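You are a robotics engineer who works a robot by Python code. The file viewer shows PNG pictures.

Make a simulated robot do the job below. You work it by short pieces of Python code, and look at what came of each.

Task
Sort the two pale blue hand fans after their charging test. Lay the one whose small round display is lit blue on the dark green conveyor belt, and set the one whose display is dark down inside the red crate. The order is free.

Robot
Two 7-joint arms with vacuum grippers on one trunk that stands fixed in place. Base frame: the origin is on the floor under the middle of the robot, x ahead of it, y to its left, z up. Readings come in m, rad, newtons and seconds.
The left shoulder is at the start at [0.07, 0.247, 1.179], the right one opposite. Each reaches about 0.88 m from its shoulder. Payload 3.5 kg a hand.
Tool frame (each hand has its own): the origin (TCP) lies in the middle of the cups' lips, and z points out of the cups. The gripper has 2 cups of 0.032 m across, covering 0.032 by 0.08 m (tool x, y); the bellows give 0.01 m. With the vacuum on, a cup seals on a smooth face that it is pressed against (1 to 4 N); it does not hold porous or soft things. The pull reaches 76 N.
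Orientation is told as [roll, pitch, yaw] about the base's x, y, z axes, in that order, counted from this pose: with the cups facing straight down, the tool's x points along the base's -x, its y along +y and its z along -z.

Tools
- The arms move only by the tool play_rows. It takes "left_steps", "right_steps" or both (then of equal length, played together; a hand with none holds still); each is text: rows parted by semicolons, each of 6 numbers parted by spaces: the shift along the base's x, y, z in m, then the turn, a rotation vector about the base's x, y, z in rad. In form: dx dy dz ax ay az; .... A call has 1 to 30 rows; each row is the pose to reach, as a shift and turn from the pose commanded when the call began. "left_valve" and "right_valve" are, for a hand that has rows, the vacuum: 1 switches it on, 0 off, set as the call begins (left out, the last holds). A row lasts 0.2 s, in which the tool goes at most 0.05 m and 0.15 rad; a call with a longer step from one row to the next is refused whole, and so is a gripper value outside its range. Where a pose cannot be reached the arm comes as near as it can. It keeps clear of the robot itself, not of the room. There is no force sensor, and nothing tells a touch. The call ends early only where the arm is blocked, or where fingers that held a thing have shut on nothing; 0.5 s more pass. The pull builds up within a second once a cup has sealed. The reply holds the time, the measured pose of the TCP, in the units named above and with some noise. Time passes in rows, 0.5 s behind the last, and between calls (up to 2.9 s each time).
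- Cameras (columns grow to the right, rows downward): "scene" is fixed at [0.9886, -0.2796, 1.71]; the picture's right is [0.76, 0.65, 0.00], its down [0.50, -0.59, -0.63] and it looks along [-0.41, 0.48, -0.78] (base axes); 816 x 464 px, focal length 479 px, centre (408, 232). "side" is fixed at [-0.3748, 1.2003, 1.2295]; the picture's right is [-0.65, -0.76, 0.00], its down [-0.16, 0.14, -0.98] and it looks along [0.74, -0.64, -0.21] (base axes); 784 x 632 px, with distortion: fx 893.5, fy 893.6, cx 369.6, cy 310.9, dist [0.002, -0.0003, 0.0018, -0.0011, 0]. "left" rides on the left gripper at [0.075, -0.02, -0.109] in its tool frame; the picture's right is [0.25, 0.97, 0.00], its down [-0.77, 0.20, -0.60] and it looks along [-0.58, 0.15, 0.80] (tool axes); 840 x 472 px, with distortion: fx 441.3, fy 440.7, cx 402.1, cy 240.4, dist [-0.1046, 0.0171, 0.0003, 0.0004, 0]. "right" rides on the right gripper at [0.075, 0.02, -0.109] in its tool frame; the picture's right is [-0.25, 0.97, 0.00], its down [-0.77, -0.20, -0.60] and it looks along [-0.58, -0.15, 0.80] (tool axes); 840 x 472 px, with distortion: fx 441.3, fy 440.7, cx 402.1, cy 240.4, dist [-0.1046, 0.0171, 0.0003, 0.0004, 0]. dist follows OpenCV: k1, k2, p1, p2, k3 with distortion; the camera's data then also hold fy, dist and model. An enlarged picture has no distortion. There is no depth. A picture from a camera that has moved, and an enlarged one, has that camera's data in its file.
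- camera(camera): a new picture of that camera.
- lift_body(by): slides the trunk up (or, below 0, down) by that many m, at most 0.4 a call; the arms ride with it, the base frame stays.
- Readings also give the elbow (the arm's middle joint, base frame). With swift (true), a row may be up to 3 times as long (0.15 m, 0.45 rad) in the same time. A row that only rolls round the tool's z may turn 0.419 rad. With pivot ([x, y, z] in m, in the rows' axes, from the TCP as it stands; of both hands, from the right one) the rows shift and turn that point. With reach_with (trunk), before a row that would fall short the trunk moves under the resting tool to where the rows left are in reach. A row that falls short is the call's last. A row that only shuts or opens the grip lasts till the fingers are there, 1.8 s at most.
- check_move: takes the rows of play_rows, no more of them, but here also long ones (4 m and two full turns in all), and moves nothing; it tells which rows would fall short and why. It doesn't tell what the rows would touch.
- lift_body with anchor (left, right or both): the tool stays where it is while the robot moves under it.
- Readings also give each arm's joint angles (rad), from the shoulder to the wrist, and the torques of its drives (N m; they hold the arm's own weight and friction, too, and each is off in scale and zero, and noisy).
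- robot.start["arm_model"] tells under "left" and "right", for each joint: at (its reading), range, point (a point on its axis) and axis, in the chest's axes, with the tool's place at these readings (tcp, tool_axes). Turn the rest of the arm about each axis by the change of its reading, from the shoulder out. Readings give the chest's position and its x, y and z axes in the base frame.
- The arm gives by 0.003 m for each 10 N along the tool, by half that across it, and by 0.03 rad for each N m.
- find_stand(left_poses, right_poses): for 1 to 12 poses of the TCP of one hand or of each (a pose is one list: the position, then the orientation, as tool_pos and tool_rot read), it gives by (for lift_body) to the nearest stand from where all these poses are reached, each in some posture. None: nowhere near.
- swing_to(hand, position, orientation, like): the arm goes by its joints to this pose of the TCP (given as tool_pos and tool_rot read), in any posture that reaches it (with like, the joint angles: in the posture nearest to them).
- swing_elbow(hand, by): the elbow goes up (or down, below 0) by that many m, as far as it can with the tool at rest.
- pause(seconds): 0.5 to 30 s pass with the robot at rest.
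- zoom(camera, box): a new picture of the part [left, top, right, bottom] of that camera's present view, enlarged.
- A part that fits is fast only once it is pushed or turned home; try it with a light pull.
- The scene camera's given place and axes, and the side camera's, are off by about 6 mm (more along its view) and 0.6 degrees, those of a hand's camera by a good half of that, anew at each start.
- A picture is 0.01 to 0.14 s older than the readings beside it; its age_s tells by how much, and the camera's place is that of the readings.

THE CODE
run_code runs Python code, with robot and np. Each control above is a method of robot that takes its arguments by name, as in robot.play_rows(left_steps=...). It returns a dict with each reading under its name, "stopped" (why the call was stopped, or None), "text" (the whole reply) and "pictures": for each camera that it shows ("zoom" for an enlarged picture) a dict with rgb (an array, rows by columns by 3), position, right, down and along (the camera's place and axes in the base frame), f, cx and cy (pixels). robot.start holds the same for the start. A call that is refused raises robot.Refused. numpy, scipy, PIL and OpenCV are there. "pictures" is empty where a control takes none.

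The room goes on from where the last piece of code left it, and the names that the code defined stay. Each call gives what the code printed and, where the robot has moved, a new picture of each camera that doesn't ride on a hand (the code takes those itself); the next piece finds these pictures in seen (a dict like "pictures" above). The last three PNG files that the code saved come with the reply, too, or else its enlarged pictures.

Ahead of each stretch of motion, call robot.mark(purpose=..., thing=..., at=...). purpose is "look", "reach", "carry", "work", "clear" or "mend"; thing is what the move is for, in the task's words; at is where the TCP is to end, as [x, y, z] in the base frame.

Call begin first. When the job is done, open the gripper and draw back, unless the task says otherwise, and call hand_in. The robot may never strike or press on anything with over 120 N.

Request:
begin()

```text
The code runs in /workdir/runs/start0.
time_s: 0.0
left_tool_pos: [0.4243, 0.4926, 1.17]
left_tool_rot: [0.001, 0.001, 0.0]
left_joint angles: [2.566, -0.08, -1.134, 1.791, -0.983, -0.894, -0.19]
left_joint torques: [13.7, -5.6, -1.66, -7.23, -0.08, -0.44, -0.13]
left_elbow: [0.2745, 0.245, 1.4735]
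right_tool_pos: [0.4553, 0.063, 1.1803]
right_tool_rot: [0.0, 0.0, 0.001]
right_joint angles: [2.471, -0.117, 1.187, 1.454, 1.178, -0.946, 0.014]
right_joint torques: [15.65, 8.15, 4.71, -5.45, -0.08, -0.12, -0.13]
right_elbow: [0.2968, -0.1765, 1.4483]
trunk travel left (down, up): [-0.675, 0.165]
chest position: [0.0009, 0.0004, 1.1787]
chest axes: [[1.0, 0.0, -0.0001], [0.0, 1.0, -0.0001], [0.0001, 0.0001, 1.0]]
at 0 s; pictures: scene, side
```

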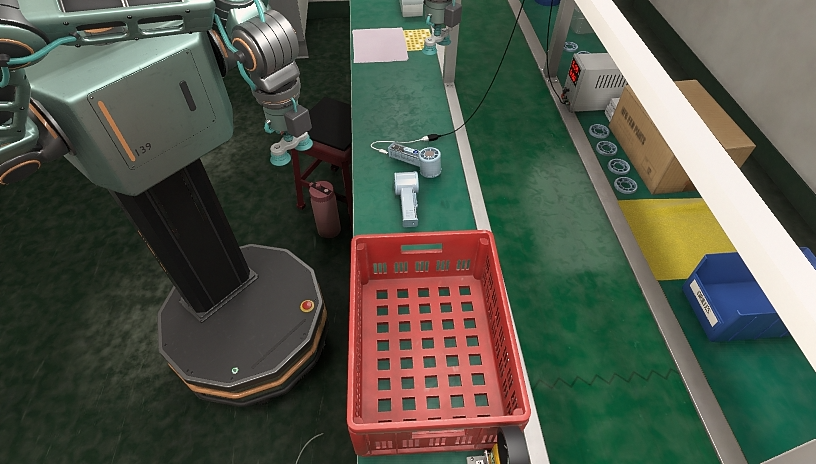

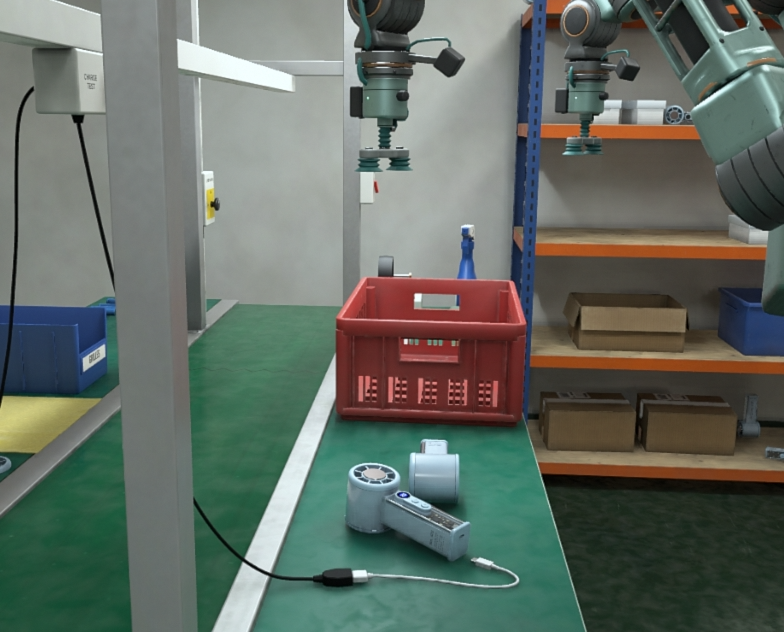

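```python
from PIL import Image
import json
print(robot.start.keys())
print(robot.start["arm_model"])
for k,p in robot.start["pictures"].items():
    print(k,{a:b for a,b in p.items() if a!='rgb'})
z1=robot.zoom(camera="scene",box=[350,120,490,240])
z2=robot.zoom(camera="side",box=[330,420,530,600])
Image.fromarray(z1['pictures']['zoom']['rgb']).save('z1.png')
Image.fromarray(z2['pictures']['zoom']['rgb']).save('z2.png')
print(z1['text']);print(z2['text'])
for z in (z1,z2): print({a:b for a,b in z['pictures']['zoom'].items() if a!='rgb'}, z['pictures']['zoom']['rgb'].shape)
```

```text
dict_keys(['stopped', 'text', 'time_s', 'left_tool_pos', 'left_tool_rot', 'left_joint angles', 'left_joint torques', 'left_elbow', 'right_tool_pos', 'right_tool_rot', 'right_joint angles', 'right_joint torques', 'right_elbow', 'trunk travel left (down, up)', 'chest position', 'chest axes', 'pictures', 'arm_model'])
{'left': {'at': [2.56651, -0.07959, -1.13446, 1.79001, -0.98314, -0.89413, -0.19076], 'range': [[-1.15192, 2.96706], [-0.40143, 2.56563], [-2.56563, 2.56563], [0.03491, 2.51327], [-1.46608, 1.46608], [-2.00713, 2.00713], [-3.00197, 3.00197]], 'point': [[0.0698, 0.174, 0.0001], [0.0698, 0.2465, 0.0001], [0.1279, 0.238, 0.0898], [0.2757, 0.2462, 0.2937], [0.3631, 0.4801, 0.2291], [0.4226, 0.4916, 0.1804], [0.4226, 0.4916, 0.1254]], 'axis': [[0.0, -1.0, -0.0001], [-0.8392, -0.0001, 0.5438], [-0.5421, 0.0797, -0.8365], [-0.7423, 0.4212, 0.5212], [0.6148, 0.1187, 0.7797], [0.1897, -0.9818, -0.0001], [-0.0001, -0.0002, 1.0]], 'slides': [False, False, False, False, False, False, False], 'tcp': [0.4226, 0.4916, -0.0096], 'tool_axes': [[-1.0, 0.0, -0.0001], [0.0, 1.0, 0.0002], [0.0001, 0.0002, -1.0]]}, 'right': {'at': [2.47191, -0.11694, 1.1877, 1.45368, 1.17845, -0.94527, 0.01466], 'range':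 [[-1.15192, 2.96706], [-0.40143, 2.56563], [-2.56563, 2.56563], [0.03491, 2.51327], [-1.46608, 1.46608], [-2.00713, 2.00713], [-3.00197, 3.00197]], 'point': [[0.0698, -0.1744, 0.0001], [0.0698, -0.2469, 0.0], [0.1359, -0.2344, 0.0835], [0.297, -0.1766, 0.2684], [0.3912, 0.0614, 0.2363], [0.4541, 0.0623, 0.1908], [0.4541, 0.0624, 0.1358]], 'axis': [[0.0, -1.0, -0.0001], [0.7841, 0.0001, -0.6206], [0.6164, 0.1166, 0.7788], [-0.7543, 0.3712, 0.5415], [-0.5858, -0.0082, -0.8104], [0.0145, -0.9999, -0.0004], [-0.0004, 0.0004, -1.0]], 'slides': [False, False, False, False, False, False, False], 'tcp': [0.454, 0.0624, 0.0008], 'tool_axes': [[-1.0, 0.0001, 0.0004], [0.0001, 1.0, 0.0004], [-0.0004, 0.0004, -1.0]]}}
scene {'position': array([ 0.9886, -0.2796,  1.71  ]), 'right': array([0.7627, 0.6468, 0.    ]), 'down': array([ 0.5013, -0.5912, -0.6319]), 'along': array([-0.4087,  0.4819, -0.7751]), 'f': 479.2, 'cx': 408.0, 'cy': 232.0, 'age_s': 0.086}
right {'position': array([0.3799, 0.0822, 1.2888]), 'right': array([2.511e-01, 9.680e-01, 8.000e-04]), 'down': array([ 0.7712, -0.2005,  0.6042]), 'along': array([ 0.585 , -0.1511, -0.7968]), 'f': 441.3, 'cx': 402.1, 'cy': 240.4, 'fy': 440.7, 'dist': array([-0.1046,  0.0171,  0.0003,  0.0004,  0.    ]), 'model': 'radial', 'age_s': 0.043}
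left {'position': array([0.3474, 0.4722, 1.278 ]), 'right': array([-2.524e-01,  9.676e-01, -7.000e-04]), 'down': array([0.7716, 0.2017, 0.6033]), 'along': array([ 0.584 ,  0.1518, -0.7975]), 'f': 441.3, 'cx': 402.1, 'cy': 240.4, 'fy': 440.7, 'dist': array([-0.1046,  0.0171,  0.0003,  0.0004,  0.    ]), 'model': 'radial', 'age_s': 0.045}
side {'position': array([-0.3748,  1.2003,  1.2295]), 'right': array([-0.6531, -0.7573,  0.    ]), 'down': array([-0.1617,  0.1395, -0.9769]), 'along': array([ 0.7398, -0.638 , -0.2136]), 'f': 893.5, 'cx': 369.6, 'cy': 310.9, 'fy': 893.6, 'dist': array([ 0.002 , -0.0003,  0.0018, -0.0011,  0.    ]), 'model': 'radial', 'age_s': 0.056}
3.87 times; it has an f, cx and cy of its own
3.54 times; it has an f, cx and cy of its own
{'position': array([ 0.9886, -0.2796,  1.71  ]), 'right': array([0.7627, 0.6468, 0.    ]), 'down': array([ 0.5013, -0.5912, -0.6319]), 'along': array([-0.4087,  0.4819, -0.7751]), 'f': 1853.0, 'cx': 361.6, 'cy': 433.1, 'age_s': 0.086} (464, 816, 3)
{'position': array([-0.3748,  1.2003,  1.2295]), 'right': array([-0.6531, -0.7573,  0.    ]), 'down': array([-0.1617,  0.1395, -0.9769]), 'along': array([ 0.7398, -0.638 , -0.2136]), 'f': 3164.8, 'cx': 177.9, 'cy': -386.1, 'age_s': 0.056} (636, 784, 3)
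at 0 s; pictures: z1.png, z2.png
```

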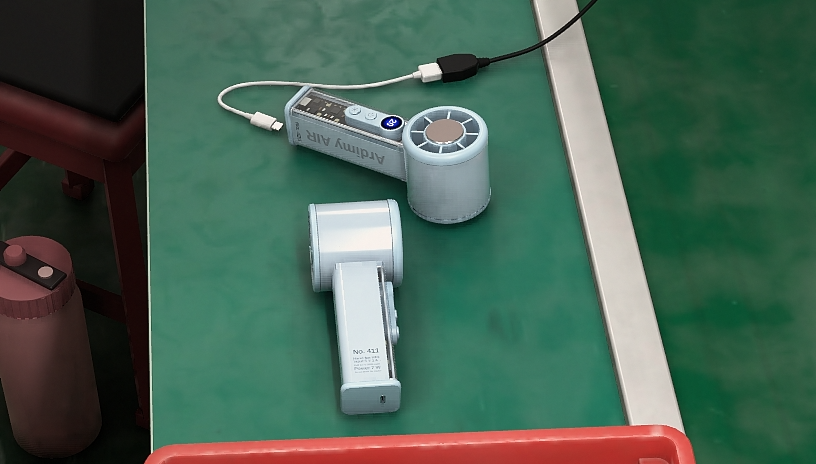

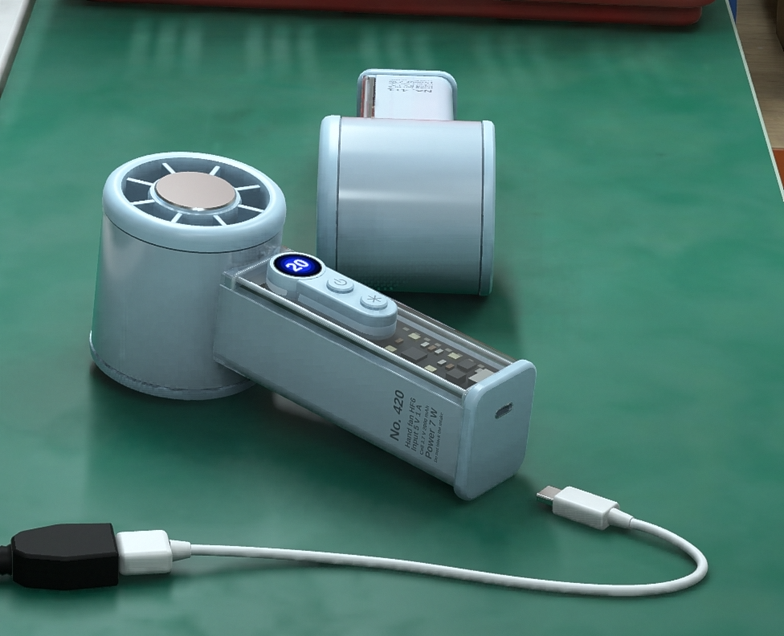

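```python
cl=robot.camera(camera="left")['pictures']['left']; cr=robot.camera(camera="right")['pictures']['right']
Image.fromarray(cl['rgb']).save('l.png');Image.fromarray(cr['rgb']).save('r.png')
```

```text
at 0 s; pictures: l.png, r.png
```

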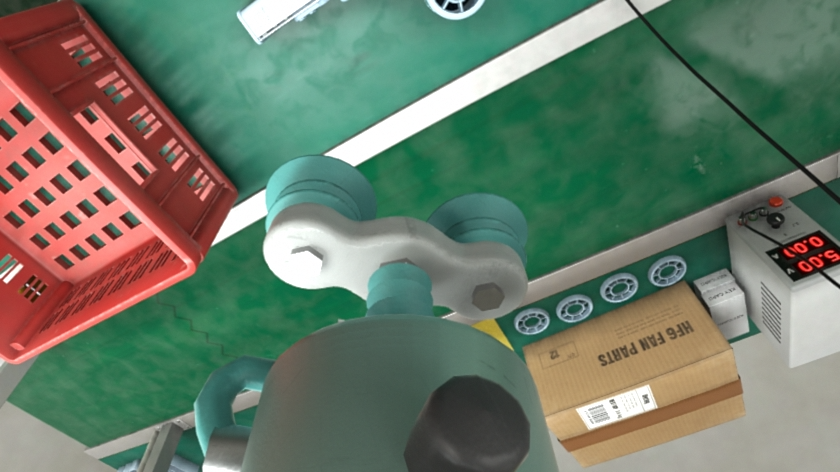

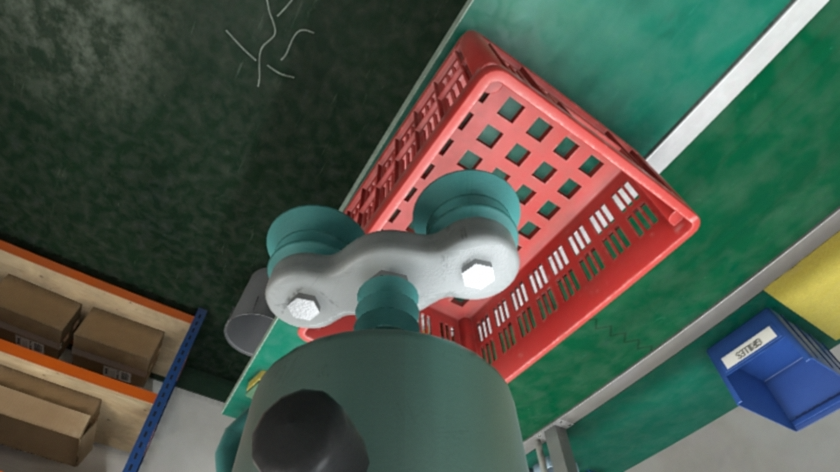

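```python
import cv2
def ray(p,u,v):
    if 'dist' in p and p.get('dist') is not None:
        K=np.array([[p['f'],0,p['cx']],[0,p.get('fy',p['f']),p['cy']],[0,0,1.]])
        x,y=cv2.undistortPoints(np.array([[[u,v]]],float),K,np.array(p['dist'],float))[0,0]
    else:
        x,y=(u-p['cx'])/p['f'],(v-p['cy'])/p.get('fy',p['f'])
    d=np.array(p['right'])*x+np.array(p['down'])*y+np.array(p['along'])
    return np.array(p['position']),d/np.linalg.norm(d)
def tri(*obs):
    A=np.zeros((3,3));b=np.zeros(3);rs=[ray(*o) for o in obs]
    for o,d in rs:
        M=np.eye(3)-np.outer(d,d);A+=M;b+=M@o
    X=np.linalg.solve(A,b)
    return X,[float(np.linalg.norm(np.cross(X-o,d))) for o,d in rs]
def onz(p,u,v,z):
    o,d=ray(p,u,v);return o+d*(z-o[2])/d[2]
def proj(p,X):
    d=np.array(X)-p['position'];x,y,z=d@p['right'],d@p['down'],d@p['along']
    if 'dist' in p and p.get('dist') is not None:
        K=np.array([[p['f'],0,p['cx']],[0,p.get('fy',p['f']),p['cy']],[0,0,1.]])
        return cv2.projectPoints(np.array([[x,y,z]]),np.zeros(3),np.zeros(3),K,np.array(p['dist'],float))[0][0,0]
    return np.array([p['cx']+p['f']*x/z,p['cy']+p.get('fy',p['f'])*y/z])
def zoom(cam,box,name):
    z=robot.zoom(camera=cam,box=box)['pictures']['zoom'];Image.fromarray(z['rgb']).save(name);return z
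np.set_printoptions(precision=4,suppress=True)
Z1=z1['pictures']['zoom'];Z2=z2['pictures']['zoom']
print('hub',tri((Z1,444,131),(Z2,195,190)))
print('disp',tri((Z1,392,122),(Z2,297,265)))
print('btn1',tri((Z1,371,116),(Z2,339,284)))
print('btn2',tri((Z1,354,110),(Z2,375,299)))
print('plug tip',tri((Z1,281,127),(Z2,541,492)))
print('usb',tri((Z1,430,72),(Z2,145,548)))
A1=zoom('scene',[375,135,455,185],'a1.png')
B1=zoom('scene',[365,165,450,235],'b1.png')
B2=zoom('side',[390,425,480,515],'b2.png')
```

```text
hub (array([0.3794, 0.537 , 0.8097]), [0.004021148306102729, 0.00402114830610269])
disp (array([0.3348, 0.5316, 0.7961]), [0.0036818854282821213, 0.0036818854282820355])
btn1 (array([0.3177, 0.5284, 0.7944]), [0.0039714784031744214, 0.0039714784031742644])
btn2 (array([0.3031, 0.5261, 0.7935]), [0.00401013554413564, 0.004010135544135542])
plug tip (array([0.2388, 0.5147, 0.7474]), [0.00434814165604199, 0.004348141656041985])
usb (array([0.2876, 0.637 , 0.7512]), [0.00394902576968826, 0.003949025769688222])
at 0 s; pictures: a1.png, b1.png, b2.png
```

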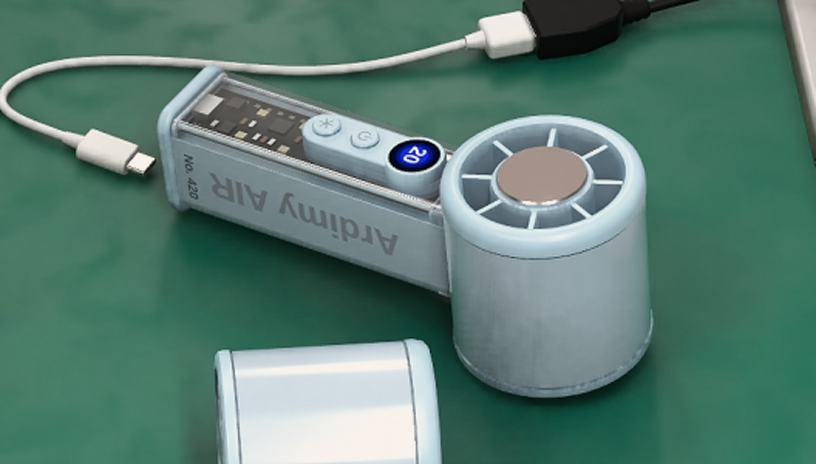

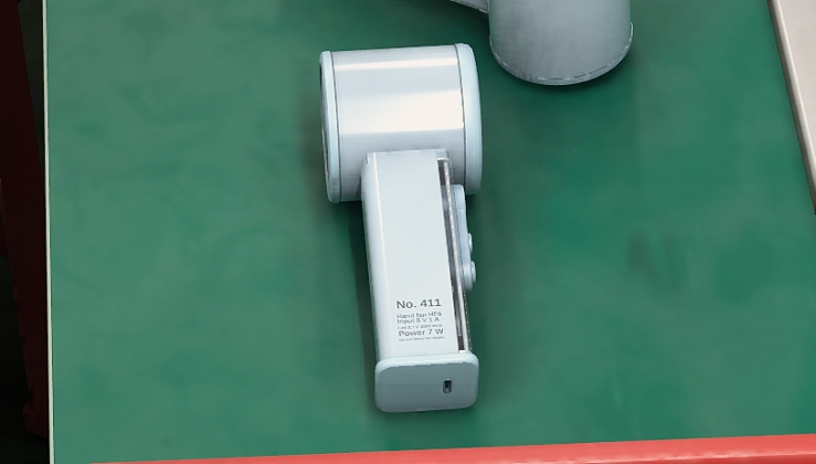

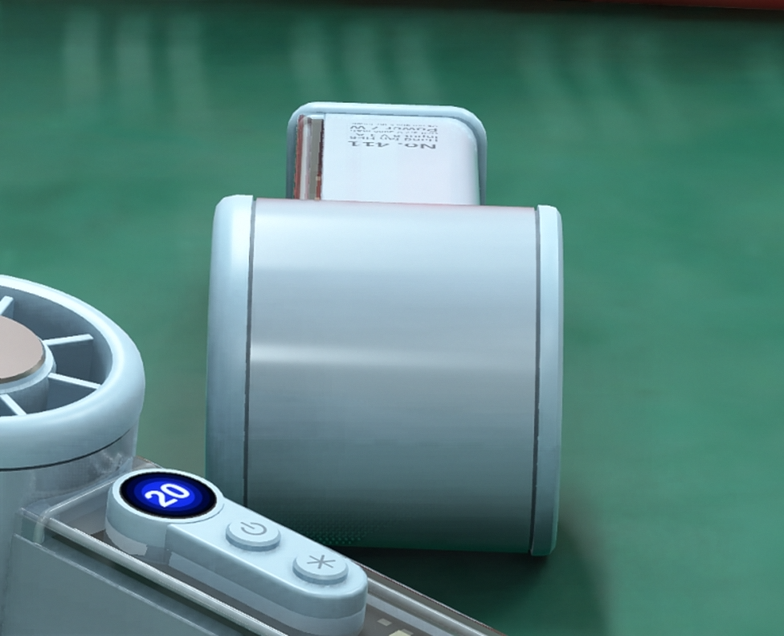

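```python
S=robot.start['pictures']
for n in ('left','right'):
    T=np.array(robot.start[n+'_tool_pos'])
    for c in ('scene','side'):
        print(n,c,proj(S[c],T+[0,.024,0]),proj(S[c],T-[0,.024,0]))
GLs=zoom('scene',[380,0,500,78],'g1.png')
GRs=zoom('scene',[230,105,350,183],'g2.png')
GLd=zoom('side',[325,95,445,200],'g3.png')
GRd=zoom('side',[525,85,645,190],'g4.png')
def circle(c,n,r,k=72):
    n=np.array(n,float);n/=np.linalg.norm(n);a=np.cross(n,[1,0,0.1]);a/=np.linalg.norm(a);b=np.cross(n,a)
    return [np.array(c)+r*(np.cos(t)*a+np.sin(t)*b) for t in np.linspace(0,2*np.pi,k,endpoint=False)]
def draw(p,pts,img=None,col=(255,0,0)):
    img=p['rgb'].copy() if img is None else img
    for X in pts:
        u,v=proj(p,X)
        if 0<=round(u)<img.shape[1] and 0<=round(v)<img.shape[0]: img[int(round(v)),int(round(u))]=col
    return img
def cups(T): return circle(T+np.array([0,.024,0]),[0,0,1],.016,200)+circle(T-np.array([0,.024,0]),[0,0,1],.016,200)
TL=np.array(robot.start['left_tool_pos']);TR=np.array(robot.start['right_tool_pos'])
Image.fromarray(np.vstack([draw(GLs,cups(TL)),draw(GRs,cups(TR))])).save('ga.png')
Image.fromarray(np.hstack([draw(GLd,cups(TL)),draw(GRd,cups(TR))])).save('gb.png')
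Image.fromarray(np.vstack([draw(cl,cups(TL)),draw(cr,cups(TR))])).save('gc.png')
```

```text
left scene [447.2457  40.6809] [433.4108  49.7655]
left side [366.032  167.9947] [396.4483 166.5113]
right scene [307.0465 143.1107] [285.0373 157.8696]
right side [570.7663 149.5508] [589.9977 148.8166]
at 0 s; pictures: ga.png, gb.png, gc.png
```

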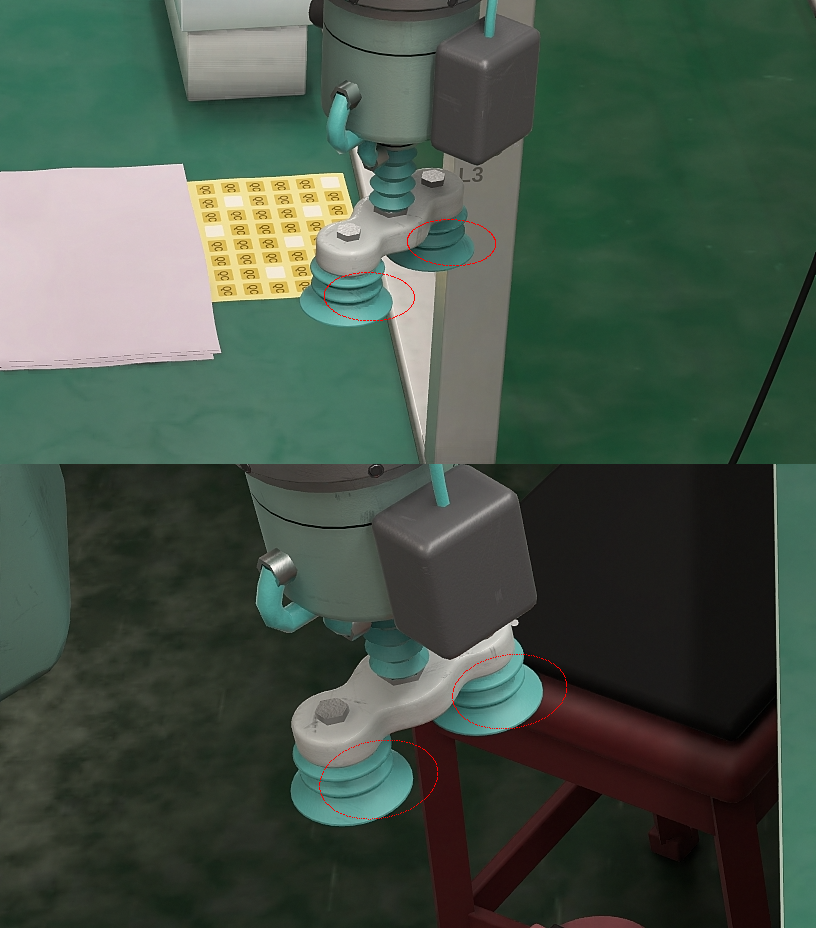

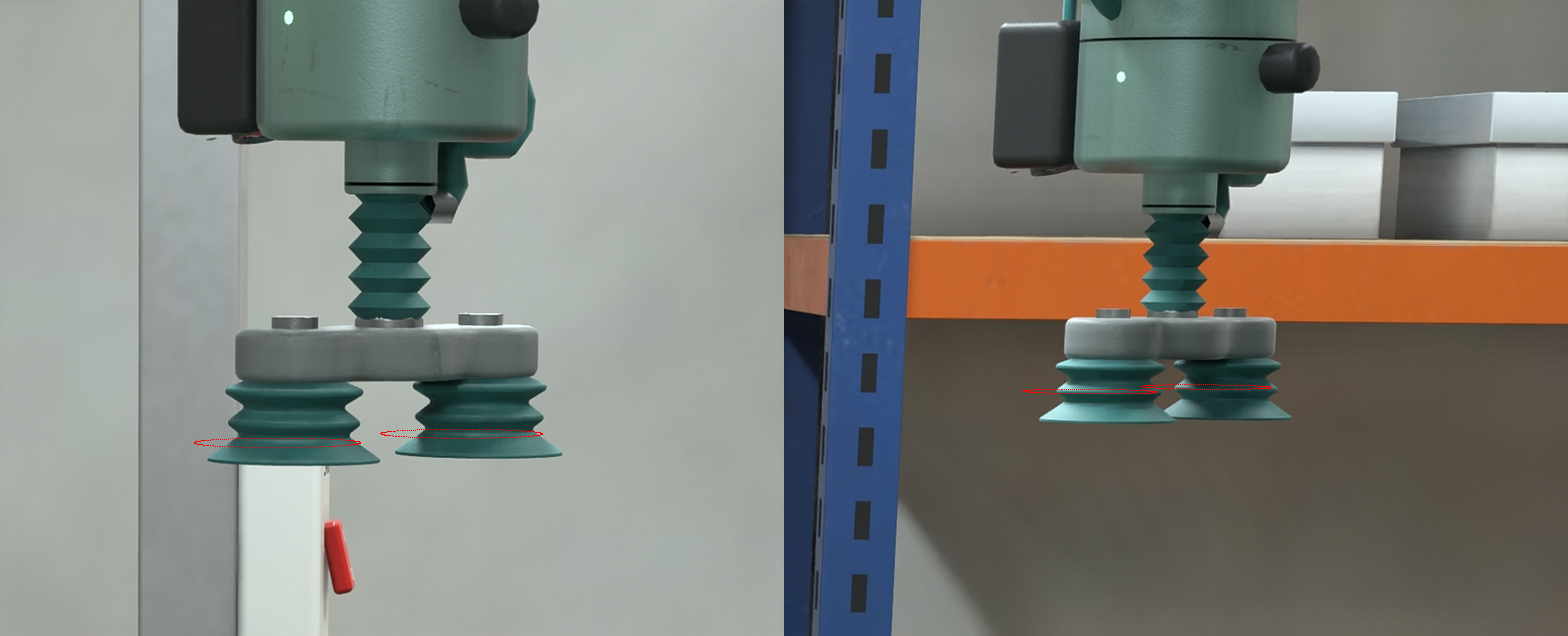

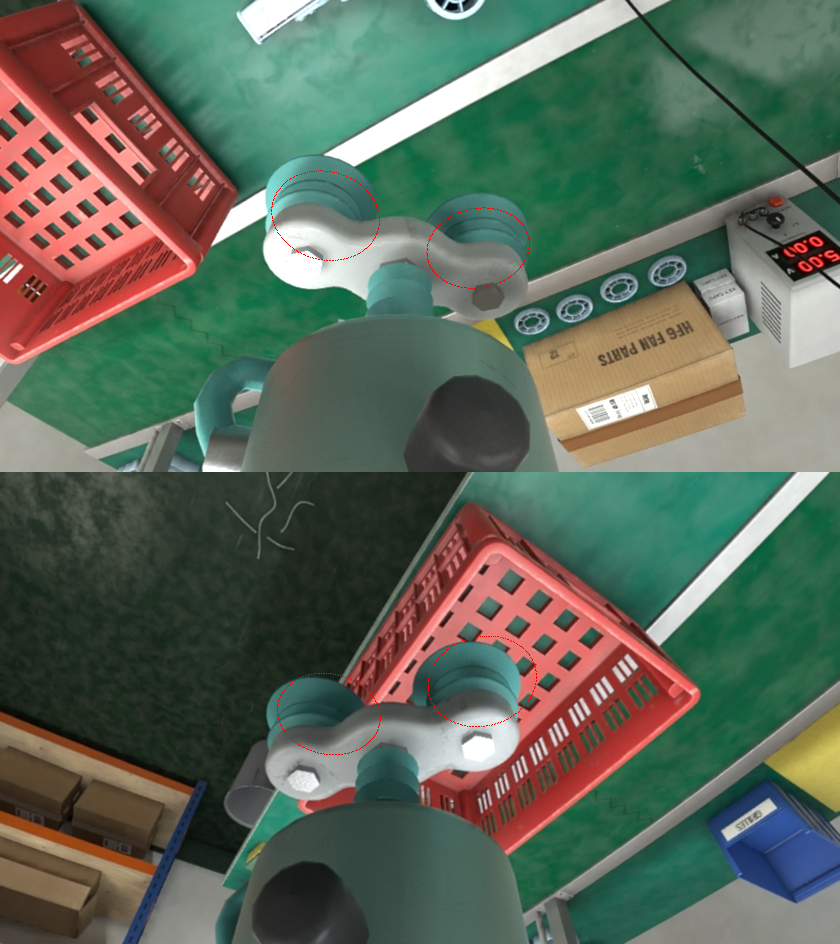

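```python
L1=zoom('left',[220,0,500,157],'l1.png')
L2=zoom('left',[250,140,550,330],'l2.png')
C2=zoom('side',[320,260,540,440],'c2.png')
```

```text
at 0 s; pictures: l1.png, l2.png, c2.png
```

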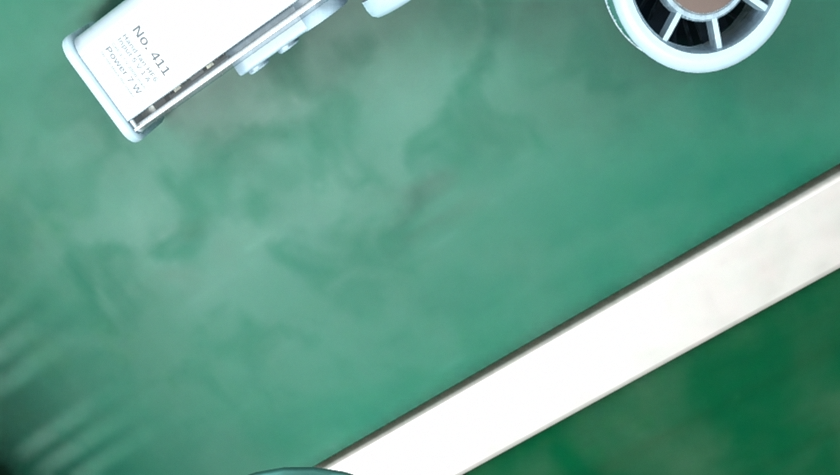

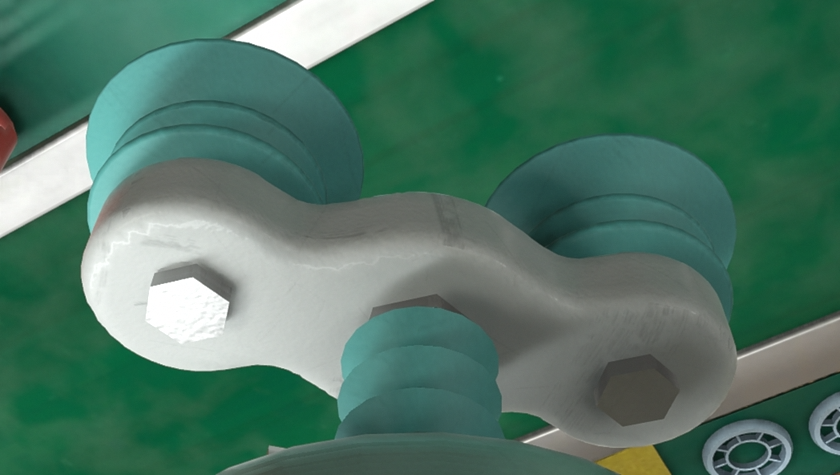

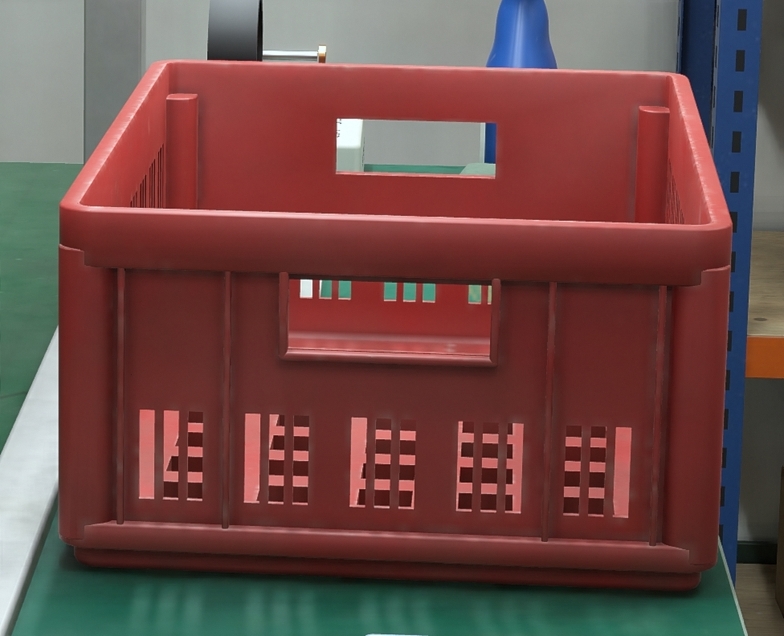

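```python
C1=zoom('scene',[335,215,515,317],'c1.png')
L3=zoom('left',[0,0,420,300],'l3.png')
R3=zoom('right',[380,20,730,250],'r3.png')
```

```text
at 0 s; pictures: c1.png, l3.png, r3.png
```

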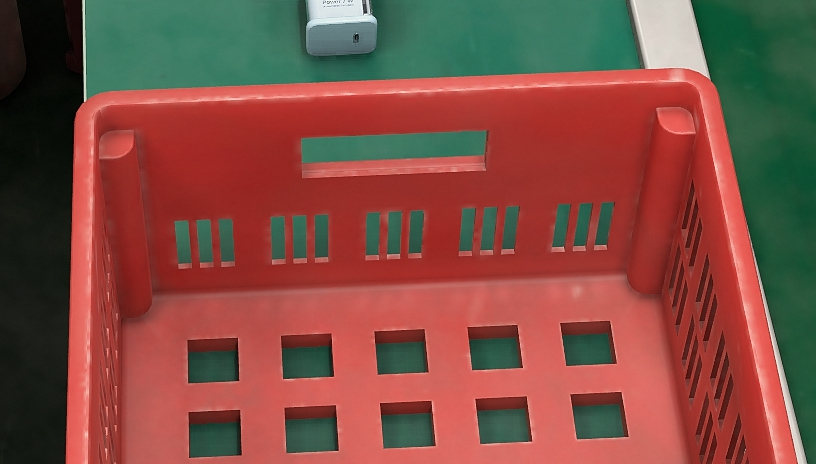

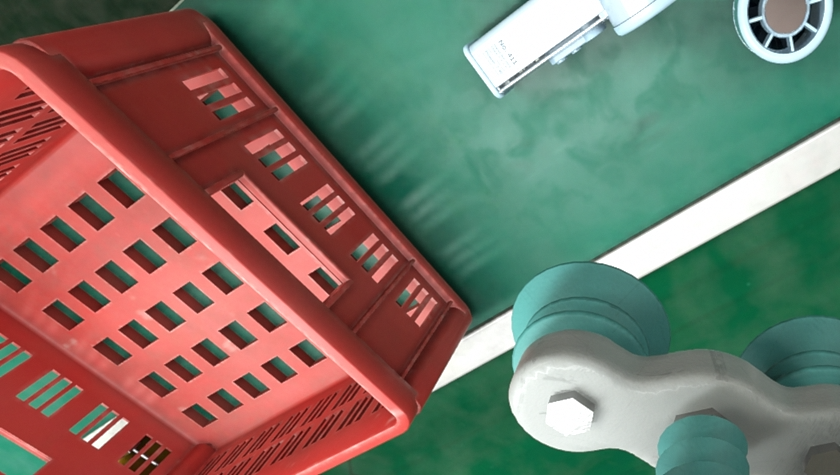

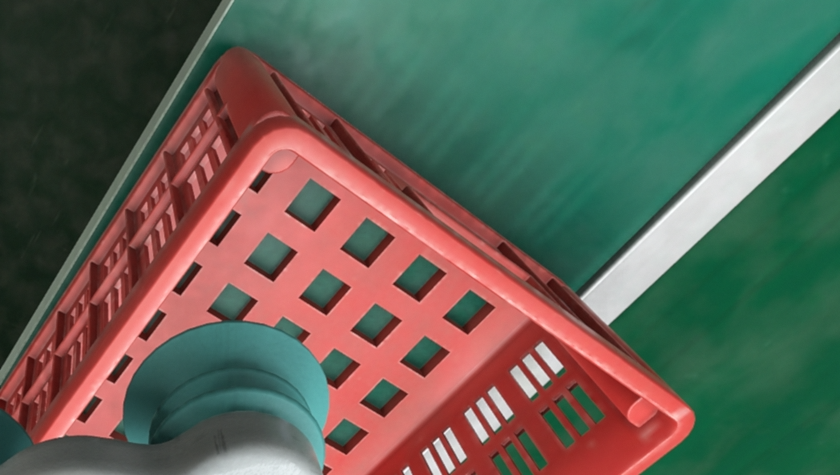

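```python
from scipy.optimize import least_squares
from scipy.spatial.transform import Rotation as Rot
def fix(p,c):
    R=np.array([p['right'],p['down'],p['along']]).T
    q=dict(p);q['position']=np.array(p['position'])+R@c[:3]
    R2=R@Rot.from_rotvec(c[3:]).as_matrix()
    q['right'],q['down'],q['along']=R2.T
    return q
ey=np.array([0,.024,0]);ez=np.array([0,0,1.])
# known points: (cam,pic,u,v,hand,sign,isbolt)
known=[('scene',GLs,346.5,302,'L',-1,0),('scene',GLs,429.5,248,'L',1,0),('scene',GLs,348.5,231,'L',-1,1),('scene',GLs,433,176,'L',1,1),
('scene',GRs,352,322,'R',-1,0),('scene',GRs,485.5,233.5,'R',1,0),('scene',GRs,332,245.5,'R',-1,1),
('side',GLd,293.5,461,'L',1,0),('side',GLd,479,454.5,'L',-1,0),('side',GLd,295,317.5,'L',1,1),('side',GLd,480.5,314,'L',-1,1),
('side',GRd,323.5,420.5,'R',1,0),('side',GRd,442,417.5,'R',-1,0),('side',GRd,329.5,309.5,'R',1,1),('side',GRd,446,308.5,'R',-1,1),
('left',L2,187,310.5,'L',-1,1),('left',L2,638,396,'L',1,1)]
lips=[(-1,[(86,142),(100,92),(150,51),(210,39),(280,55),(330,91),(358,140),(363,175)]),(1,[(490,200),(530,159),(612,135),(680,150),(720,183),(736,228)])]
free={'hub':[('scene',A1,542,174),('side',Z2,195,189),('left',L3,785,12)],
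'disp':[('scene',A1,415,155),('side',B2,168,494)],
'b1':[('scene',A1,364,137),('side',B2,253,529)],
'b2':[('scene',A1,327,124),('side',B2,321,563)],
'usb':[('scene',Z1,430,72),('side',Z2,145,550)],
'no411':[('scene',B1,418.5,303.5),('side',B2,393,144.5),('left',L1,151,50)],
'w_tl':[('scene',C1,301,138),('side',C2,493,279)],
'w_bl':[('scene',C1,302,178),('side',C2,490,354),('left',L3,219,191)],
'w_br':[('scene',C1,486,170),('side',C2,288,348),('left',L3,329,296)],
}
del free['w_tl']
names=list(free)
cams=['scene','side','left']
def res(x):
    C={c:x[6*i:6*i+6] for i,c in enumerate(cams)};hb=x[18];dL=x[19:22];dR=x[22:25];P=x[25:].reshape(-1,3)
    r=[]
    for c in cams:
        k=.6 if c=='left' else 1
        r+=list(C[c][:3]/(np.array([.004,.004,.007])*k))+list(C[c][3:]/(.007*k))
    r+=list(dL/.0004)+list(dR/.0004)
    for c,p,u,v,h,s,b in known:
        X=(TL+(dL if c!='left' else 0) if h=='L' else TR+dR)+s*ey+b*hb*ez
        r+=list((proj(fix(p,C[c]),X)-[u,v])/1.5)
    q=fix(L2,C['left'])
    for s,pts in lips:
        for u,v in pts: r.append((np.linalg.norm(onz(q,u,v,TL[2])-TL-s*ey)-.016)/.0003)
    for n,X in zip(names,P):
        for c,p,u,v in free[n]: r+=list((proj(fix(p,C[c]),X)-[u,v])/(3 if n in('usb',) else 1.5))
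    return np.array(r)
x0=np.r_[np.zeros(18),.026,np.zeros(6),np.concatenate([tri(*[o[1:] for o in free[n]])[0] for n in names])]
sol=least_squares(res,x0,x_scale=.001,loss='soft_l1')
x=sol.x;CAL={c:x[6*i:6*i+6] for i,c in enumerate(cams)}
print(CAL,x[18:25]);print(np.round(res(x),1))
for n,X in zip(names,x[25:].reshape(-1,3)):print(n,X)
print(L2['position'],cl['position'],L3['position'],L1['position'],TL)
```

```text
{'scene': array([ 0.0016, -0.0009,  0.0014,  0.0017,  0.0062,  0.0001]), 'side': array([-0.0033,  0.0031,  0.008 ,  0.0077,  0.0008, -0.0045]), 'left': array([-0.0002,  0.0041,  0.0019,  0.0008,  0.0098,  0.0015])} [ 0.027  -0.0001  0.      0.0002  0.0001 -0.      0.    ]
[ 0.4 -0.2  0.2  0.2  0.9  0.  -0.8  0.8  1.1  1.1  0.1 -0.6 -0.1  1.7
  0.4  0.2  2.3  0.4 -0.3  0.1  0.5  0.3 -0.1  0.1 -0.2  0.3 -0.6  0.4
  0.5 -0.5  0.2  0.7  0.3 -0.3 -0.9  0.   0.  -0.1  0.3  0.1 -0.2 -0.6
 -0.2  0.1 -0.1  0.2  0.3  0.5 -1.2  0.   0.1 -0.   0.2 -0.1 -0.5 -0.5
  1.4  0.3  0.4  0.5  0.1  0.1  0.1  0.5  0.8  1.6  0.5  0.7 -0.2 -0.8
 -0.2  1.2  0.1 -0.2  0.1  0.2 -0.4  0.1 -0.4  0.  -0.2 -0.   0.5 -0.
  0.2  0.  -0.4  0.  -0.2 -0.  -0.4  0.1 -0.1 -0.   0.2 -2.1  0.1  0.6
 -1.5  0.5  0.3  0.8  0.3 -4.7  3.4 -3.9  0.5  0.6  0.5 -1.4  2.9 -6. ]
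hub [0.3861 0.5385 0.8163]
disp [0.3417 0.5326 0.8023]
b1 [0.3241 0.53   0.8013]
b2 [0.3101 0.5284 0.7997]
usb [0.294  0.6384 0.757 ]
no411 [0.462  0.3604 0.7869]
w_bl [0.5757 0.1987 0.8614]
w_br [0.6402 0.2618 0.8595]
[0.3474 0.4722 1.278 ] [0.3474 0.4722 1.278 ] [0.3474 0.4722 1.278 ] [0.3474 0.4722 1.278 ] [0.4243 0.4926 1.17  ]
at 0 s; pictures: none, as the robot has not moved
```

```python
del free['w_bl'],free['w_br']
names=list(free)
x0=np.r_[np.zeros(18),.026,np.zeros(6),np.concatenate([tri(*[o[1:] for o in free[n]])[0] for n in names])]
sol=least_squares(res,x0,x_scale=.001,loss='soft_l1')
x=sol.x;CAL={c:x[6*i:6*i+6] for i,c in enumerate(cams)}
print(CAL,x[18:25],sol.cost)
P=dict(zip(names,x[25:].reshape(-1,3)));print(P)
fs=lambda p:fix(p,CAL['scene']);fd=lambda p:fix(p,CAL['side']);fl=lambda p:fix(p,CAL['left'])
H=P['hub']
im=draw(fs(A1),circle(H,ez,.016,300)+circle(H-.003*ez,ez,.030,400)+circle(H-.064*ez,ez,.030,400))
A2=zoom('side',[338,450,478,570],'a2.png')
im2=draw(fd(A2),circle(H,ez,.016,300)+circle(H-.003*ez,ez,.030,400)+circle(H-.064*ez,ez,.030,400))
Image.fromarray(im).save('o1.png');Image.fromarray(im2).save('o2.png')
print('hub edges',onz(fs(A1),495.5,175,H[2]),onz(fs(A1),588,173,H[2]))
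print('crate corners')
for a,b in (((353,238),(720,228)),((492,232),(70,207)),((350,424),(680,74)),((528,418),(160,61))):
    print(tri((fs(S['scene']),*a),(fd(C2),*b)))
print('belt')
for uv in ((454,84),(492,230),(549,462),(543,68),(620,238),(722,462),(353,100),(354,230)):
    print(uv,onz(fs(S['scene']),*uv,.75))
```

```text
{'scene': array([ 0.0036, -0.0021, -0.0003, -0.0001,  0.0043,  0.    ]), 'side': array([-0.0028,  0.0013,  0.0065,  0.0058,  0.0006, -0.0063]), 'left': array([ 0.0004,  0.0039,  0.0015, -0.0005,  0.0045,  0.    ])} [ 0.0271 -0.     -0.0001  0.0001  0.      0.     -0.0001] 9.817627398329195
{'hub': array([0.3864, 0.5374, 0.8155]), 'disp': array([0.3416, 0.5317, 0.8014]), 'b1': array([0.324 , 0.529 , 0.8005]), 'b2': array([0.31  , 0.5273, 0.7989]), 'usb': array([0.2939, 0.6374, 0.7559]), 'no411': array([0.4627, 0.3587, 0.7856])}
hub edges [0.3758 0.5281 0.8155] [0.3964 0.5467 0.8155]
crate corners
(array([0.4993, 0.1324, 0.9193]), [0.0015404681694112998, 0.0015404681694112356])
(array([0.7122, 0.3321, 0.9206]), [0.0020940120975446942, 0.0020940120975447714])
(array([ 0.7618, -0.1459,  0.9204]), [0.00026768095333004735, 0.00026768095333013636])
(array([0.9766, 0.049 , 0.9193]), [0.0018534845978426682, 0.00185348459784271])
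belt
(454, 84) [0.1829 0.9332 0.75  ]
(492, 230) [0.6498 0.4713 0.75  ]
(549, 462) [1.0441 0.0723 0.75  ]
(543, 68) [0.3673 1.2206 0.75  ]
(620, 238) [0.9155 0.6618 0.75  ]
(722, 462) [1.2907 0.2807 0.75  ]
(353, 100) [-0.0187  0.6406  0.75  ]
(354, 230) [0.3763 0.2394 0.75  ]
at 0 s; pictures: a2.png, o1.png, o2.png
```

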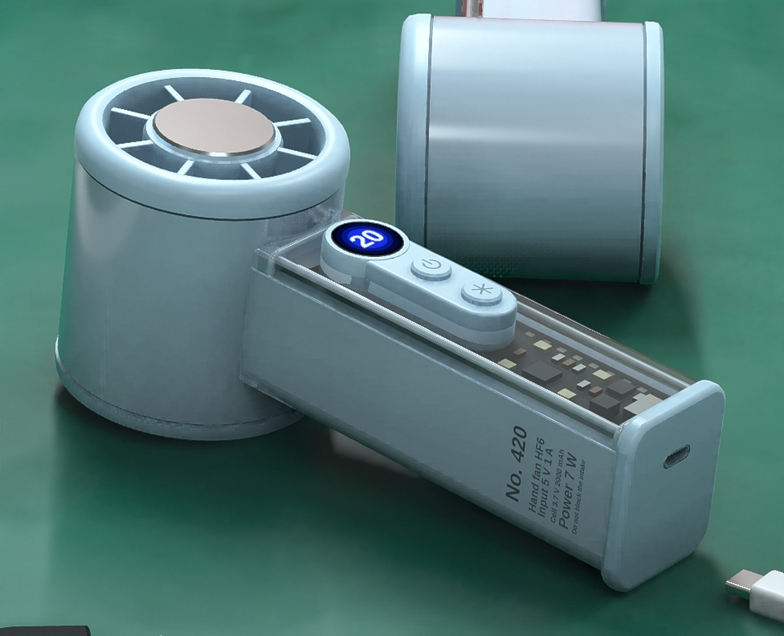

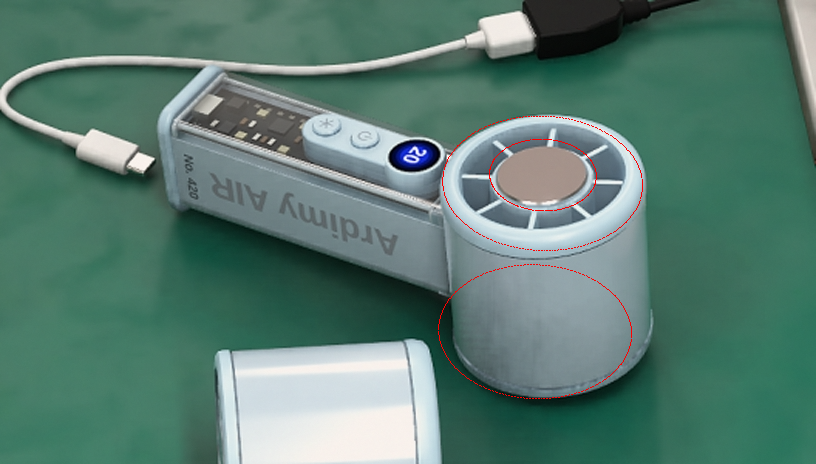

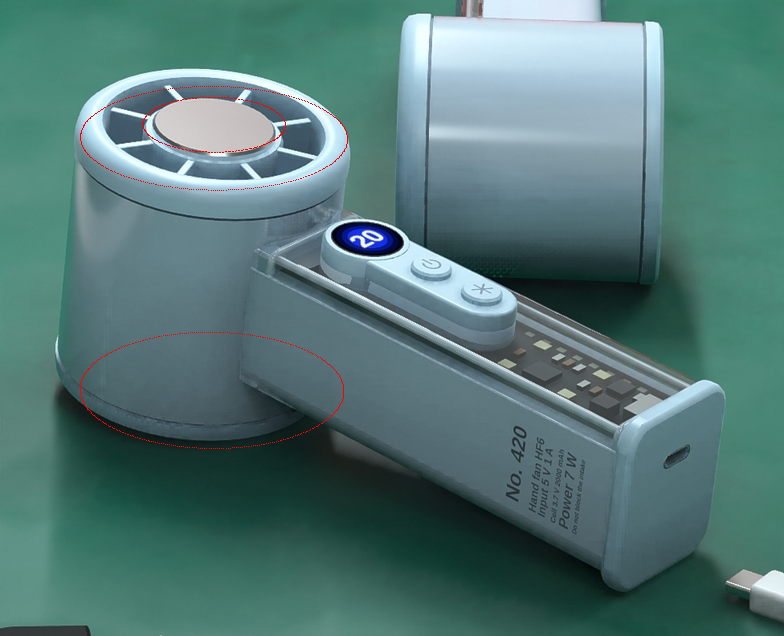

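```python
def unit(v): v=np.array(v,float);return v/np.linalg.norm(v)
def rect(p,O,U,V,ur,vr,s=5000,grid=True):
    us=np.arange(ur[0],ur[1],1/s);vs=np.arange(vr[1],vr[0],-1/s)
    X=O+us[None,:,None]*U+vs[:,None,None]*V
    d=X-p['position'];z=d@p['along']
    mu=(p['cx']+p['f']*(d@p['right'])/z).astype(np.float32);mv=(p['cy']+p.get('fy',p['f'])*(d@p['down'])/z).astype(np.float32)
    im=cv2.remap(p['rgb'],mu,mv,cv2.INTER_CUBIC)
    if grid:
        for u in np.arange(np.ceil(ur[0]*100),ur[1]*100):
            for v in np.arange(np.ceil(vr[0]*100),vr[1]*100):
                cv2.drawMarker(im,(int(round((u/100-ur[0])*s)),int(round((vr[1]-v/100)*s))),(255,0,0) if (u or v) else (255,255,0),cv2.MARKER_CROSS,5 if (u or v) else 11,1)
    return im
hA=unit((P['b2']-H)*[1,1,0]);t=np.radians(6.6)
aA=hA*np.cos(t)-ez*np.sin(t);nA=hA*np.sin(t)+ez*np.cos(t);sA=np.cross(nA,aA)
print(aA,nA,sA,[(k,np.array([aA,sA,nA])@(P[k]-H)) for k in ('disp','b1','b2')])
ims=[rect(q,H-.0135*nA,aA,sA,(-.04,.15),(-.035,.035)) for q in (fs(A1),fd(A2))]
ims+=[rect(fd(A2),H-.015*sA,aA,nA,(-.04,.15),(-.07,.005)),rect(fs(A1),H+.015*sA,aA,nA,(-.04,.15),(-.07,.005))]
Image.fromarray(np.vstack(ims)).save('ra.png')
N=P['no411']
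e0=onz(fs(B1),437,160,N[2]+.009);e1=onz(fs(B1),458,350,N[2]-.002)
hB=unit((e1-e0)*[1,1,0]);t=np.radians(6.4)
aB=hB*np.cos(t)-ez*np.sin(t);uB=hB*np.sin(t)+ez*np.cos(t);fB=np.cross(uB,aB)
print(hB,aB,uB,fB)
L4=zoom('left',[225,0,365,60],'l4.png')
ims=[rect(q,N,aB,fB,(-.15,.04),(-.04,.04)) for q in (fs(B1),fl(L3),fl(L1),fd(B2))]
Image.fromarray(np.vstack(ims)).save('rb.png')
```

```text
[-0.9848 -0.13   -0.1149] [-0.1139 -0.015   0.9934] [ 0.1308 -0.9914  0.    ] [('disp', array([ 0.0465, -0.0002, -0.0088])), ('b1', array([ 0.0643,  0.0002, -0.0077])), ('b2', array([ 0.0784,  0.    , -0.0076]))]
[ 0.707  -0.7072 -0.    ] [ 0.7026 -0.7028 -0.1115] [ 0.0788 -0.0788  0.9938] [0.7072 0.707  0.    ]
at 0 s; pictures: ra.png, l4.png, rb.png
```

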